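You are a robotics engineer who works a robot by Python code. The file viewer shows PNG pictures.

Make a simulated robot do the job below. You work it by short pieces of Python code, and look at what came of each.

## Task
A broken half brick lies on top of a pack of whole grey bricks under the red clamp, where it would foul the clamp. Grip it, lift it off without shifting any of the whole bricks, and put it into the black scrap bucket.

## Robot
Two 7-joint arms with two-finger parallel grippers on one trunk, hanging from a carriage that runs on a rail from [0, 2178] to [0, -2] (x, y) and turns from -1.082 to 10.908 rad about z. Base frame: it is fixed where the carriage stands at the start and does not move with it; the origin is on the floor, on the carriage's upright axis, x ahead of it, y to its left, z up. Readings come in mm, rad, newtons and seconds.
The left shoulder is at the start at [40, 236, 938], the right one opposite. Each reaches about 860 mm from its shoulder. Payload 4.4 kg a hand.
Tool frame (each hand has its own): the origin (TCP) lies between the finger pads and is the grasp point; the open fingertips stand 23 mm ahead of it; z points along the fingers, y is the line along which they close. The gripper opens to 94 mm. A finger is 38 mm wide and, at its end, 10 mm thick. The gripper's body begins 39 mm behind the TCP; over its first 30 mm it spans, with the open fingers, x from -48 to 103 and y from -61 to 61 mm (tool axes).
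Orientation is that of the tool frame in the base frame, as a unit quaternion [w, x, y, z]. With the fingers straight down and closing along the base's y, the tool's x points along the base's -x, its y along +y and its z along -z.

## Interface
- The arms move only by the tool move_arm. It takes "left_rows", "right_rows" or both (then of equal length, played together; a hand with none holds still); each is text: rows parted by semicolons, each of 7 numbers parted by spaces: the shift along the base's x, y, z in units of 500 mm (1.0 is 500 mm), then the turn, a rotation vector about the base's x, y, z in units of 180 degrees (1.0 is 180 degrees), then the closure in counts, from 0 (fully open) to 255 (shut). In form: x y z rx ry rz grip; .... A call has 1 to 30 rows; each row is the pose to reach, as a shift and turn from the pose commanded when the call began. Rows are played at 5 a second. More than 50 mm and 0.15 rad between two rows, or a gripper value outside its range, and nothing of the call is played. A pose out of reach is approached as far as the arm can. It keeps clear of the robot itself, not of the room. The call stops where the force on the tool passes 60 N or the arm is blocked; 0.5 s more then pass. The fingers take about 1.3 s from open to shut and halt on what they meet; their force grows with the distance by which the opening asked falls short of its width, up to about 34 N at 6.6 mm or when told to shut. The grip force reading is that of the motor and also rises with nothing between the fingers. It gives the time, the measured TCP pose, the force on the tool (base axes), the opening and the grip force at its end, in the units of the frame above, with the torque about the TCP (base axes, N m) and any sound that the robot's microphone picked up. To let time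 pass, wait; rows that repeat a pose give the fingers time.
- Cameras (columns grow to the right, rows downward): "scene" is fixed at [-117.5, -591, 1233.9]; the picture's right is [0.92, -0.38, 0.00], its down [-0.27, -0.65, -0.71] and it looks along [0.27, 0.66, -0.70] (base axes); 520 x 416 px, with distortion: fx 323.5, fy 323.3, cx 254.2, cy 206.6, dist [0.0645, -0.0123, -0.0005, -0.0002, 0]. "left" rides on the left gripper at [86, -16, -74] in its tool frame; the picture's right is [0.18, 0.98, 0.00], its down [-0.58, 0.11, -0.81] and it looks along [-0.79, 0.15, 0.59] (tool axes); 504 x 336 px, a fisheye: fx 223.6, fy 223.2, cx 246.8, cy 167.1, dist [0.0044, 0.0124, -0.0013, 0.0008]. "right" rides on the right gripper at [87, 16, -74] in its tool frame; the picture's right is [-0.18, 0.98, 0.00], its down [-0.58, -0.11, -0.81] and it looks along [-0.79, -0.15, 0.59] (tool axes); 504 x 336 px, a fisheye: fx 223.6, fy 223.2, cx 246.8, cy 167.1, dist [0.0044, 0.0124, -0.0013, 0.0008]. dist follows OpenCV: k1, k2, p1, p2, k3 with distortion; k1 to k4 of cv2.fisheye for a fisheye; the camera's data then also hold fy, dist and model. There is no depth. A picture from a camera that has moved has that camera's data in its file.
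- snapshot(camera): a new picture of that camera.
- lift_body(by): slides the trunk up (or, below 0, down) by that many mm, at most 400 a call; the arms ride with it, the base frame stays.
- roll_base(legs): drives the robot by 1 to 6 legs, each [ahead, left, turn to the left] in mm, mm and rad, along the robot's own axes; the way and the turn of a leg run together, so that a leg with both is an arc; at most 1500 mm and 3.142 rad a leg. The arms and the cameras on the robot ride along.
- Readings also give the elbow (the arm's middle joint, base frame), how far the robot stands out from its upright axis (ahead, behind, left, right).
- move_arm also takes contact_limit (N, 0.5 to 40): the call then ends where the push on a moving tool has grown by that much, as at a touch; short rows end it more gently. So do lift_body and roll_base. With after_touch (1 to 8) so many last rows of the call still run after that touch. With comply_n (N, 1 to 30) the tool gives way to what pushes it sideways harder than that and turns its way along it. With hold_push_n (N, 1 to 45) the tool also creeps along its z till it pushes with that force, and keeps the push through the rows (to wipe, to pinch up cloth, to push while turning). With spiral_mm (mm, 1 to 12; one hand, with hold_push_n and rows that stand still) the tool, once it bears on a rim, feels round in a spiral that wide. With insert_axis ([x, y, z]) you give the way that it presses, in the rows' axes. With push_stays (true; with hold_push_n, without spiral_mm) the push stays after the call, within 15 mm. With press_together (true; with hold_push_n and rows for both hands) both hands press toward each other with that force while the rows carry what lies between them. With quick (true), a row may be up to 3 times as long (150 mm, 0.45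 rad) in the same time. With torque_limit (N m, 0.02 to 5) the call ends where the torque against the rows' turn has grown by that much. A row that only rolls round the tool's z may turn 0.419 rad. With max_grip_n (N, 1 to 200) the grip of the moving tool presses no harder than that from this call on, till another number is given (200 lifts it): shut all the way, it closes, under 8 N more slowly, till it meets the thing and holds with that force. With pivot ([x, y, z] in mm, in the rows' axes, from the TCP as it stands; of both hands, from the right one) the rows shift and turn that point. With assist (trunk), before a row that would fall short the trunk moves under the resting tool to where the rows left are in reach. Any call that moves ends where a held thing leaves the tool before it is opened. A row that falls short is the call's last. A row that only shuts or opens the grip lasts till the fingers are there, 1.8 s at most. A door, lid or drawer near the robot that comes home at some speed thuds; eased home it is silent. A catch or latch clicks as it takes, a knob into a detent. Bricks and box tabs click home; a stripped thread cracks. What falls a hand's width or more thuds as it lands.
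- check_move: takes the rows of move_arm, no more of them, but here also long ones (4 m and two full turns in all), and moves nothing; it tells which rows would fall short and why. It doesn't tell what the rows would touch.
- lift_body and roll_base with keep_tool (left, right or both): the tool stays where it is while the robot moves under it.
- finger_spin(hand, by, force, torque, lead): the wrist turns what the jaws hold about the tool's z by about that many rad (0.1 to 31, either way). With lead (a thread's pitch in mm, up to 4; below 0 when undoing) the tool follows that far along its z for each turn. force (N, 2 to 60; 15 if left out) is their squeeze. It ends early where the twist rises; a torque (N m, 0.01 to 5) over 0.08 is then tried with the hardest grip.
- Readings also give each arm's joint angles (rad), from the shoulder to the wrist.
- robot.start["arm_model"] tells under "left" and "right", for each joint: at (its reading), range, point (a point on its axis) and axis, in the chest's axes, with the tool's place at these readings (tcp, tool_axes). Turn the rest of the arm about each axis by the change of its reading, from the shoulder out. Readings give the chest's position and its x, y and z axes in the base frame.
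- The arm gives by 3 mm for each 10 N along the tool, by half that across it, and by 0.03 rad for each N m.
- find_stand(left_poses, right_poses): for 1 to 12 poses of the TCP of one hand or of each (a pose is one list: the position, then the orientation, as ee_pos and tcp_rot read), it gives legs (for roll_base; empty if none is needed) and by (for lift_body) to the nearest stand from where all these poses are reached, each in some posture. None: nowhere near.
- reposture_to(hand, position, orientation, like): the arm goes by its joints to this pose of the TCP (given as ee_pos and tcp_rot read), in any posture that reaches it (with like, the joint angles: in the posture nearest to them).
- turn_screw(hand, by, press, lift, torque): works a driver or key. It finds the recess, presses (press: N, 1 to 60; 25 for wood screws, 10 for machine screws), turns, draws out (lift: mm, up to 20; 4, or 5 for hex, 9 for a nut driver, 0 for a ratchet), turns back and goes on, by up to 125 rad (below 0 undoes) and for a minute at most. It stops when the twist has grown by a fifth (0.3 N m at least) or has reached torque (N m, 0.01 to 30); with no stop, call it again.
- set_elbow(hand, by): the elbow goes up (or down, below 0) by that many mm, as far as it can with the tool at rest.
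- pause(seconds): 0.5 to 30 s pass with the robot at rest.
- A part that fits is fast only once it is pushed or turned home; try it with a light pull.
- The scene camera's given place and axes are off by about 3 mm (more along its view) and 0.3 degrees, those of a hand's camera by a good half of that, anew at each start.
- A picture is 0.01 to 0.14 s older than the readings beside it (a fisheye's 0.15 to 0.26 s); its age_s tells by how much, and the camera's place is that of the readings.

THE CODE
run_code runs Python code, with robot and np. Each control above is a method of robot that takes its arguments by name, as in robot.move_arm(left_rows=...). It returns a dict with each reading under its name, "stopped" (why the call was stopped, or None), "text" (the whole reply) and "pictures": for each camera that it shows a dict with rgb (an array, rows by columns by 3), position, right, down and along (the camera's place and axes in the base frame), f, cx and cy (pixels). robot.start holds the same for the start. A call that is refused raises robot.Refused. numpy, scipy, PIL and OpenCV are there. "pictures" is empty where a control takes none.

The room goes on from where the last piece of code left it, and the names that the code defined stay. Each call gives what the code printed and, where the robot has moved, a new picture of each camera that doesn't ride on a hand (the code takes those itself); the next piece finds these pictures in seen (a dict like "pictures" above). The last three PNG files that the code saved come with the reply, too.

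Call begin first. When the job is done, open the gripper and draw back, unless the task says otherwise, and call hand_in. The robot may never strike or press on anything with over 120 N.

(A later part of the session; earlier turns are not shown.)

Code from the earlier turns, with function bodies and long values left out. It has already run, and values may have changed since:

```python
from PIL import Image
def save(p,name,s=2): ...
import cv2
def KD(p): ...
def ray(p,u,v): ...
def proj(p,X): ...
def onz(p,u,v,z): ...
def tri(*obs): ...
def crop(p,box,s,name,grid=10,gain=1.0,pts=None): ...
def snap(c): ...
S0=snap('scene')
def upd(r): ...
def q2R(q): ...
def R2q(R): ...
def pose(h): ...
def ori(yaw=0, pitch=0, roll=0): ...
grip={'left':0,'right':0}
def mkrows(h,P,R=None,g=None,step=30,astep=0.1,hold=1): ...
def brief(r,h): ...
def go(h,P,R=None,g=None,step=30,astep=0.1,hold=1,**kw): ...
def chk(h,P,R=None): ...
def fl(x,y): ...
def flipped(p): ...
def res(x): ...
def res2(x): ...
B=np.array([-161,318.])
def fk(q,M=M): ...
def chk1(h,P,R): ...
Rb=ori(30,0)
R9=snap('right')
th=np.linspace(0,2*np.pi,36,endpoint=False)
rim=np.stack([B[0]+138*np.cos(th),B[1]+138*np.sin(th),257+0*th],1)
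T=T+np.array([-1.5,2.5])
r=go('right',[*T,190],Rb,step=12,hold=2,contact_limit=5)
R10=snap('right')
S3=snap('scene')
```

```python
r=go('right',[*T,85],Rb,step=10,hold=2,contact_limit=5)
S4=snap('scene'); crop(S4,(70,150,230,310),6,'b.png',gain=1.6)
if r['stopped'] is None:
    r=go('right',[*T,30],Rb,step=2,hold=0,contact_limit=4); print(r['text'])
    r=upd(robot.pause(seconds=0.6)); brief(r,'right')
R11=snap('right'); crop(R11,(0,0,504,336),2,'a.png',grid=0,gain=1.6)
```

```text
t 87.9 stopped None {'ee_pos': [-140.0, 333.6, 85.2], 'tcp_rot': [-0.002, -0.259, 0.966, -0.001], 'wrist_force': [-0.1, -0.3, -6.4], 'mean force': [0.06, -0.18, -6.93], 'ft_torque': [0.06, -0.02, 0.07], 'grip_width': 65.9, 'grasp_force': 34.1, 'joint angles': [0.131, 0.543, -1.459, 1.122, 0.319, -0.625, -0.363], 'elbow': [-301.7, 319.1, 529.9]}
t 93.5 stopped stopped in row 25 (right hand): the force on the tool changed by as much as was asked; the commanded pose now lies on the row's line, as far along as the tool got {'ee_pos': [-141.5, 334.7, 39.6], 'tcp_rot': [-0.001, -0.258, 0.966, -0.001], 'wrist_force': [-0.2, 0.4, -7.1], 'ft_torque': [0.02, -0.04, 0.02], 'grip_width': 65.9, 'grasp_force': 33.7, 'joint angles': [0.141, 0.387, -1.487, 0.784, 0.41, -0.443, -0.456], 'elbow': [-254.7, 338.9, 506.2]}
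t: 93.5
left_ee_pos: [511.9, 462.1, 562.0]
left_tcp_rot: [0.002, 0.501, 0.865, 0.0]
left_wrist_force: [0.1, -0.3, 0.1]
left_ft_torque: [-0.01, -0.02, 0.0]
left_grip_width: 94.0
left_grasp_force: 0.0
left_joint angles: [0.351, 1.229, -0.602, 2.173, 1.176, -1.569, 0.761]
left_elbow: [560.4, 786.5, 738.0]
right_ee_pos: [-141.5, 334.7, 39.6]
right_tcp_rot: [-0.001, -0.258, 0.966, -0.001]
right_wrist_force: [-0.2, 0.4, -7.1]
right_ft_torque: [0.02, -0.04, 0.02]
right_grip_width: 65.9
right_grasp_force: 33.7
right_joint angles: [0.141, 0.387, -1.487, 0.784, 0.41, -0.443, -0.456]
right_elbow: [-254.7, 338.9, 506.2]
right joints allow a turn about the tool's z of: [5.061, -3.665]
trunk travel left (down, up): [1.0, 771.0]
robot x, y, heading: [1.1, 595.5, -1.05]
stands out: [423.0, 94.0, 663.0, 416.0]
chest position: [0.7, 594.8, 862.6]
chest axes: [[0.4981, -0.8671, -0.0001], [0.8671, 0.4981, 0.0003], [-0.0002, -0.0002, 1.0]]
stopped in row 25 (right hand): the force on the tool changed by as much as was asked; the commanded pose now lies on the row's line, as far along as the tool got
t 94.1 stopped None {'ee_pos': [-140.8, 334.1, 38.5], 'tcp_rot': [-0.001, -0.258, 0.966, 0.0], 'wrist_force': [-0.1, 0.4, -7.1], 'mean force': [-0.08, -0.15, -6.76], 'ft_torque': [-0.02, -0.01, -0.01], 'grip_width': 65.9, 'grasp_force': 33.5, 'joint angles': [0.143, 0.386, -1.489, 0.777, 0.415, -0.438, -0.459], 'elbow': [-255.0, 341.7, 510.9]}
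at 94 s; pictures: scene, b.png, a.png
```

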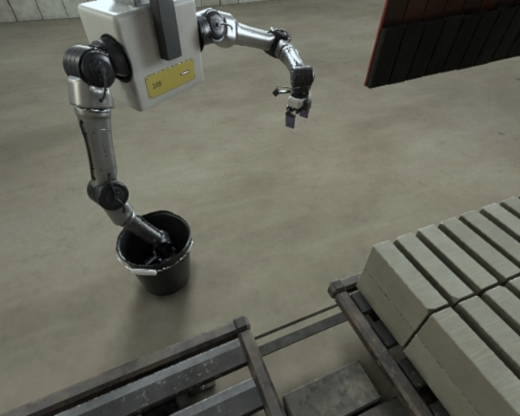

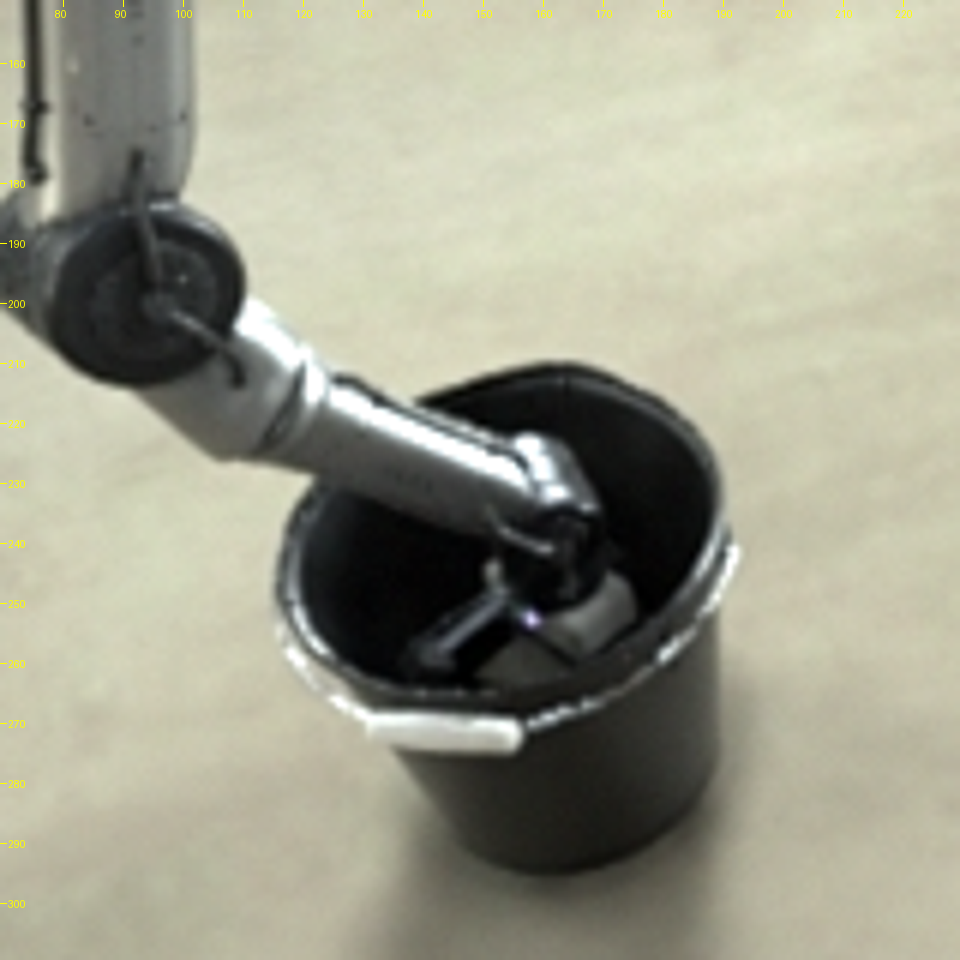

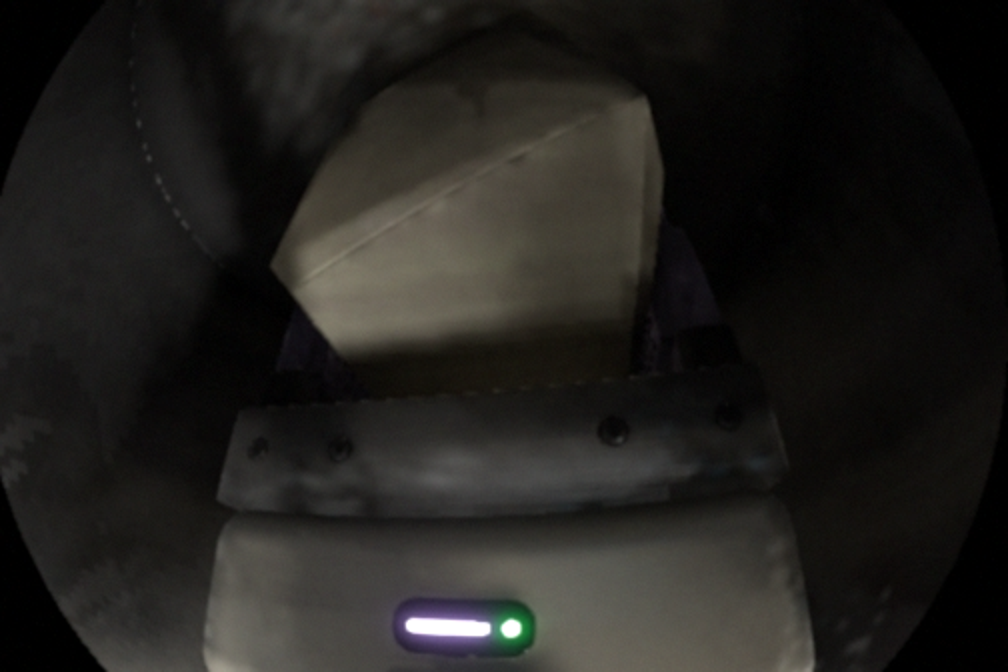

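```python
for i in range(5):
    r=upd(robot.move_arm(right_rows='; '.join(['0 0 -0.002 0 0 0 255']*4)))
    print(r['stopped'],r['right_ee_pos'],r.get('right_mean force'),r['right_wrist_force'],r['right_ft_torque'])
    if r['stopped'] or r['right_wrist_force'][2]>-2.5: break
```

```text
None [-141.0, 333.9, 38.4] [-0.36, 0.16, -4.85] [0.5, -0.3, -5.1] [0.05, -0.11, 0.02]
None [-141.0, 333.9, 38.3] [0.08, 0.91, -0.03] [0.2, 1.3, -0.3] [0.01, -0.06, 0.01]
at 96 s; pictures: scene
```

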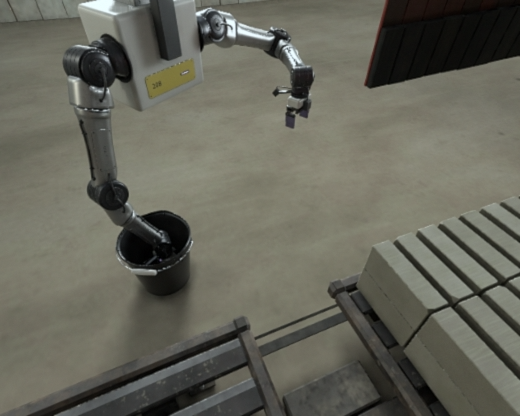

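```python
r=upd(robot.move_arm(right_rows='; '.join('0 0 0 0 0 0 %d'%g for g in [100,80,60,40,15,15,15,15]))); grip['right']=15; brief(r,'right'); print([l for l in r['text'].split('\n') if 'sound' in l or 'heard' in l])
R12=snap('right'); crop(R12,(0,0,504,336),2,'a.png',grid=0,gain=1.8)
```

```text
t 99.2 stopped None {'ee_pos': [-140.7, 334.8, 39.0], 'tcp_rot': [-0.001, -0.259, 0.966, -0.001], 'wrist_force': [0.2, -0.4, 0.9], 'mean force': [0.11, -0.09, -1.33], 'ft_torque': [-0.02, 0.0, 0.04], 'grip_width': 88.8, 'grasp_force': 0.2, 'joint angles': [0.143, 0.384, -1.487, 0.775, 0.417, -0.438, -0.463], 'elbow': [-255.0, 341.7, 510.9]}
[]
at 99 s; pictures: scene, a.png
```

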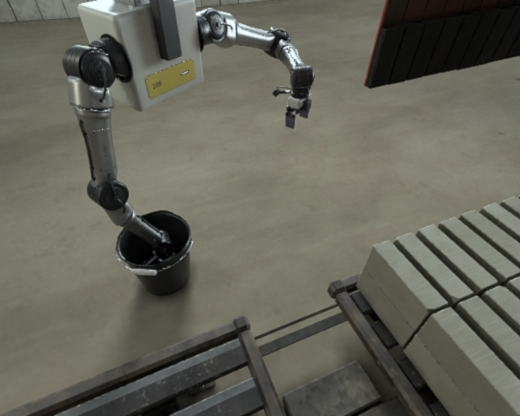

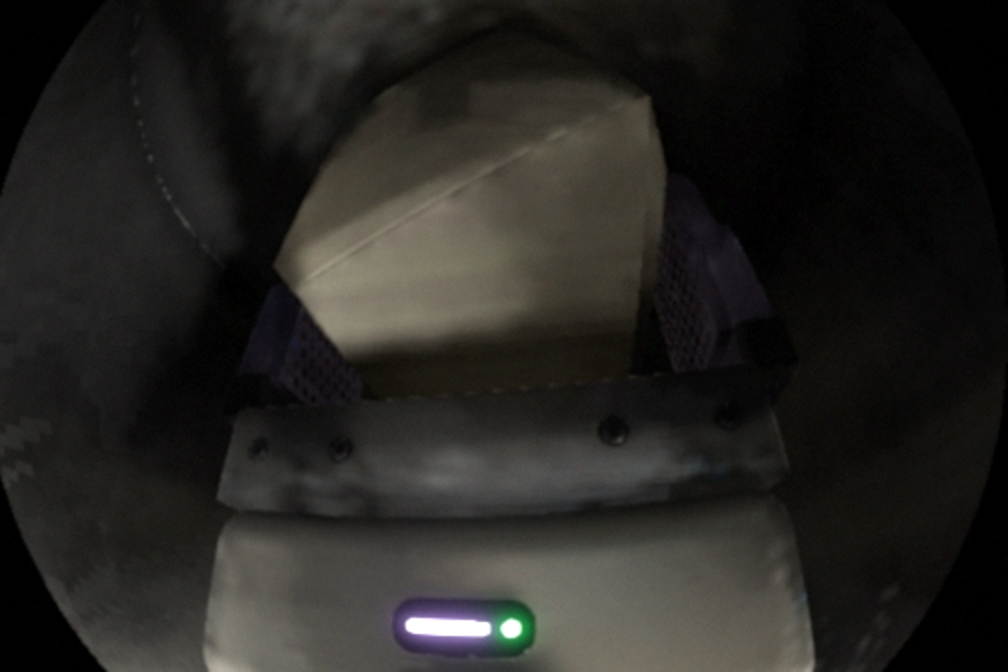

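```python
r=go('right',[*T,110],Rb,step=8,contact_limit=5)
if r['stopped'] is None:
    r=go('right',[*T,380],Rb,step=15,contact_limit=6)
R13=snap('right'); crop(R13,(0,0,504,336),2,'a.png',grid=0,gain=1.8)
```

```text
t 102.6 stopped None {'ee_pos': [-142.9, 332.8, 108.5], 'tcp_rot': [-0.001, -0.259, 0.966, 0.0], 'wrist_force': [0.6, -0.2, 0.1], 'ft_torque': [-0.03, 0.02, 0.01], 'grip_width': 88.8, 'grasp_force': 0.1, 'joint angles': [0.12, 0.606, -1.436, 1.255, 0.307, -0.693, -0.354], 'elbow': [-325.5, 311.0, 541.6]}
t 113.9 stopped None {'ee_pos': [-139.6, 332.8, 380.0], 'tcp_rot': [-0.001, -0.259, 0.966, -0.001], 'wrist_force': [-0.7, -0.1, -0.7], 'ft_torque': [0.01, 0.0, -0.02], 'grip_width': 88.8, 'grasp_force': 0.0, 'joint angles': [0.173, 1.065, -1.361, 2.314, 0.367, -1.299, -0.213], 'elbow': [-432.8, 250.6, 656.9]}
at 114 s; pictures: scene, a.png
```

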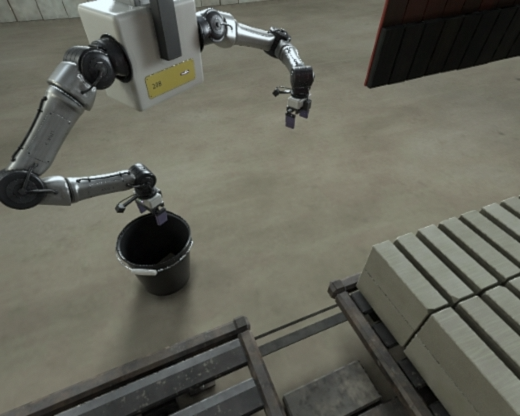

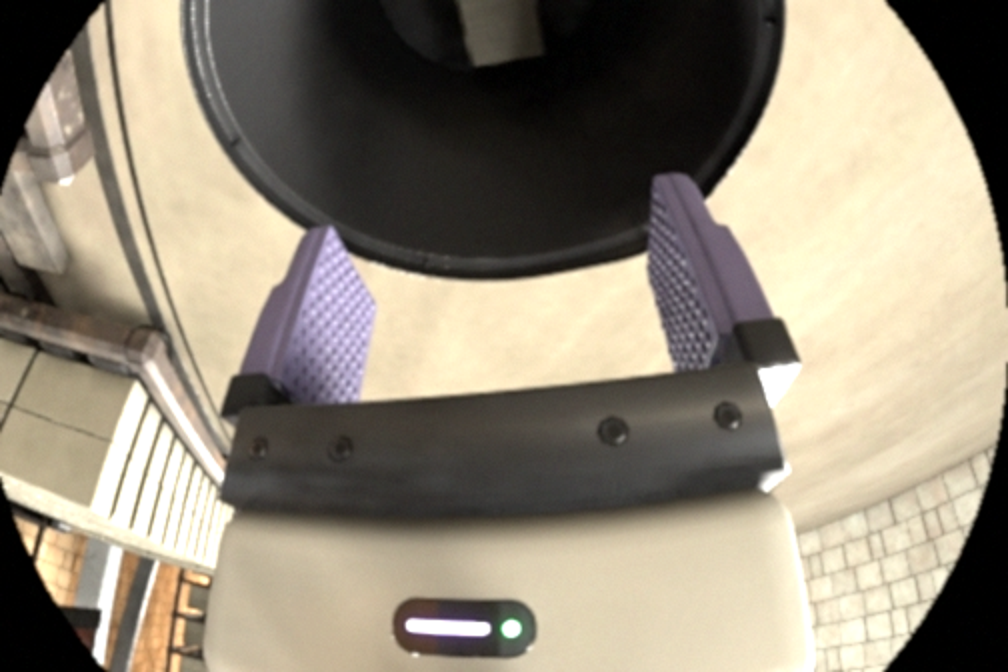

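```python
r=upd(robot.lift_body(by=75))
r=go('right',[30,220,520],Rb,g=0,step=25,hold=2)
S5=snap('scene')
g0=cv2.cvtColor(S0['rgb'],cv2.COLOR_RGB2GRAY).astype(np.float32); g1=cv2.cvtColor(S5['rgb'],cv2.COLOR_RGB2GRAY).astype(np.float32)
for name,(x0,y0,x1,y1) in dict(brick1=(400,290,440,335),brick2=(445,280,480,310),brick3=(440,210,500,270),row2=(440,310,515,400),bucket=(112,255,195,300)).items():
    res_=cv2.matchTemplate(g1[y0-4:y1+4,x0-4:x1+4],g0[y0:y1,x0:x1],cv2.TM_CCOEFF_NORMED); j,i=np.unravel_index(res_.argmax(),res_.shape)
    print(name,'shift px',i-4,j-4,'corr',round(float(res_.max()),3))
Image.fromarray(np.hstack([S0['rgb'][180:,100:],S5['rgb'][180:,100:]])).resize((1680,472),Image.LANCZOS).save('a.png')
```

```text
t 117.9 stopped None {'ee_pos': [28.6, 217.6, 521.3], 'tcp_rot': [0.002, -0.259, 0.966, 0.0], 'wrist_force': [0.1, -0.3, 0.2], 'mean force': [0.32, -0.18, 0.02], 'ft_torque': [-0.03, -0.01, 0.03], 'grip_width': 93.9, 'grasp_force': 0.1, 'joint angles': [0.567, 0.731, -1.201, 2.117, 0.782, -1.607, -0.347], 'elbow': [-298.0, 180.9, 692.8]}
brick1 shift px 0 0 corr 0.763
brick2 shift px 0 0 corr 0.983
brick3 shift px 0 0 corr 0.992
row2 shift px 0 0 corr 0.985
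bucket shift px 0 0 corr 0.995
at 118 s; pictures: scene, a.png
```

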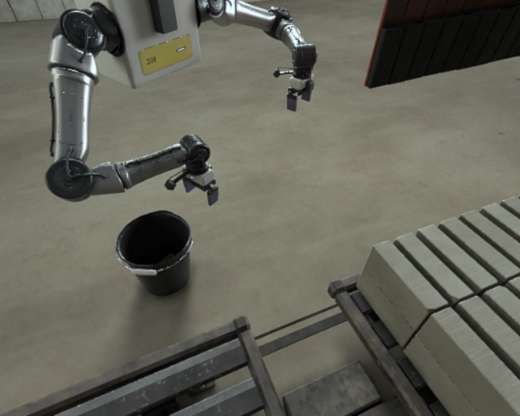

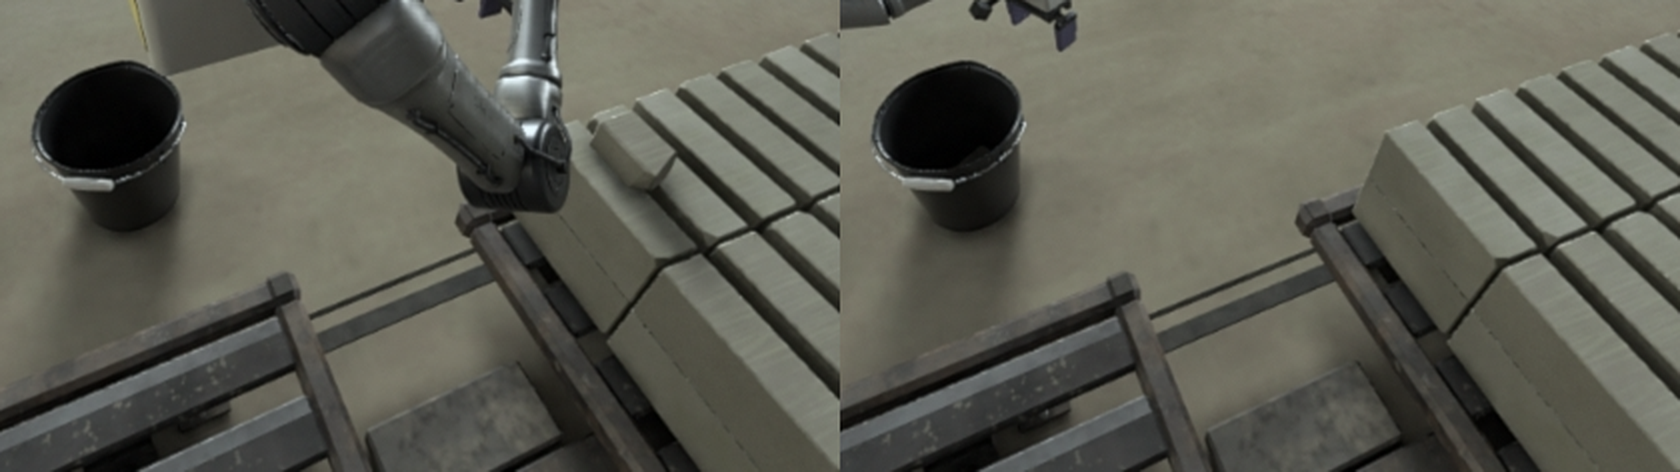

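Request:
hand_in()

```text
Handed in.
```

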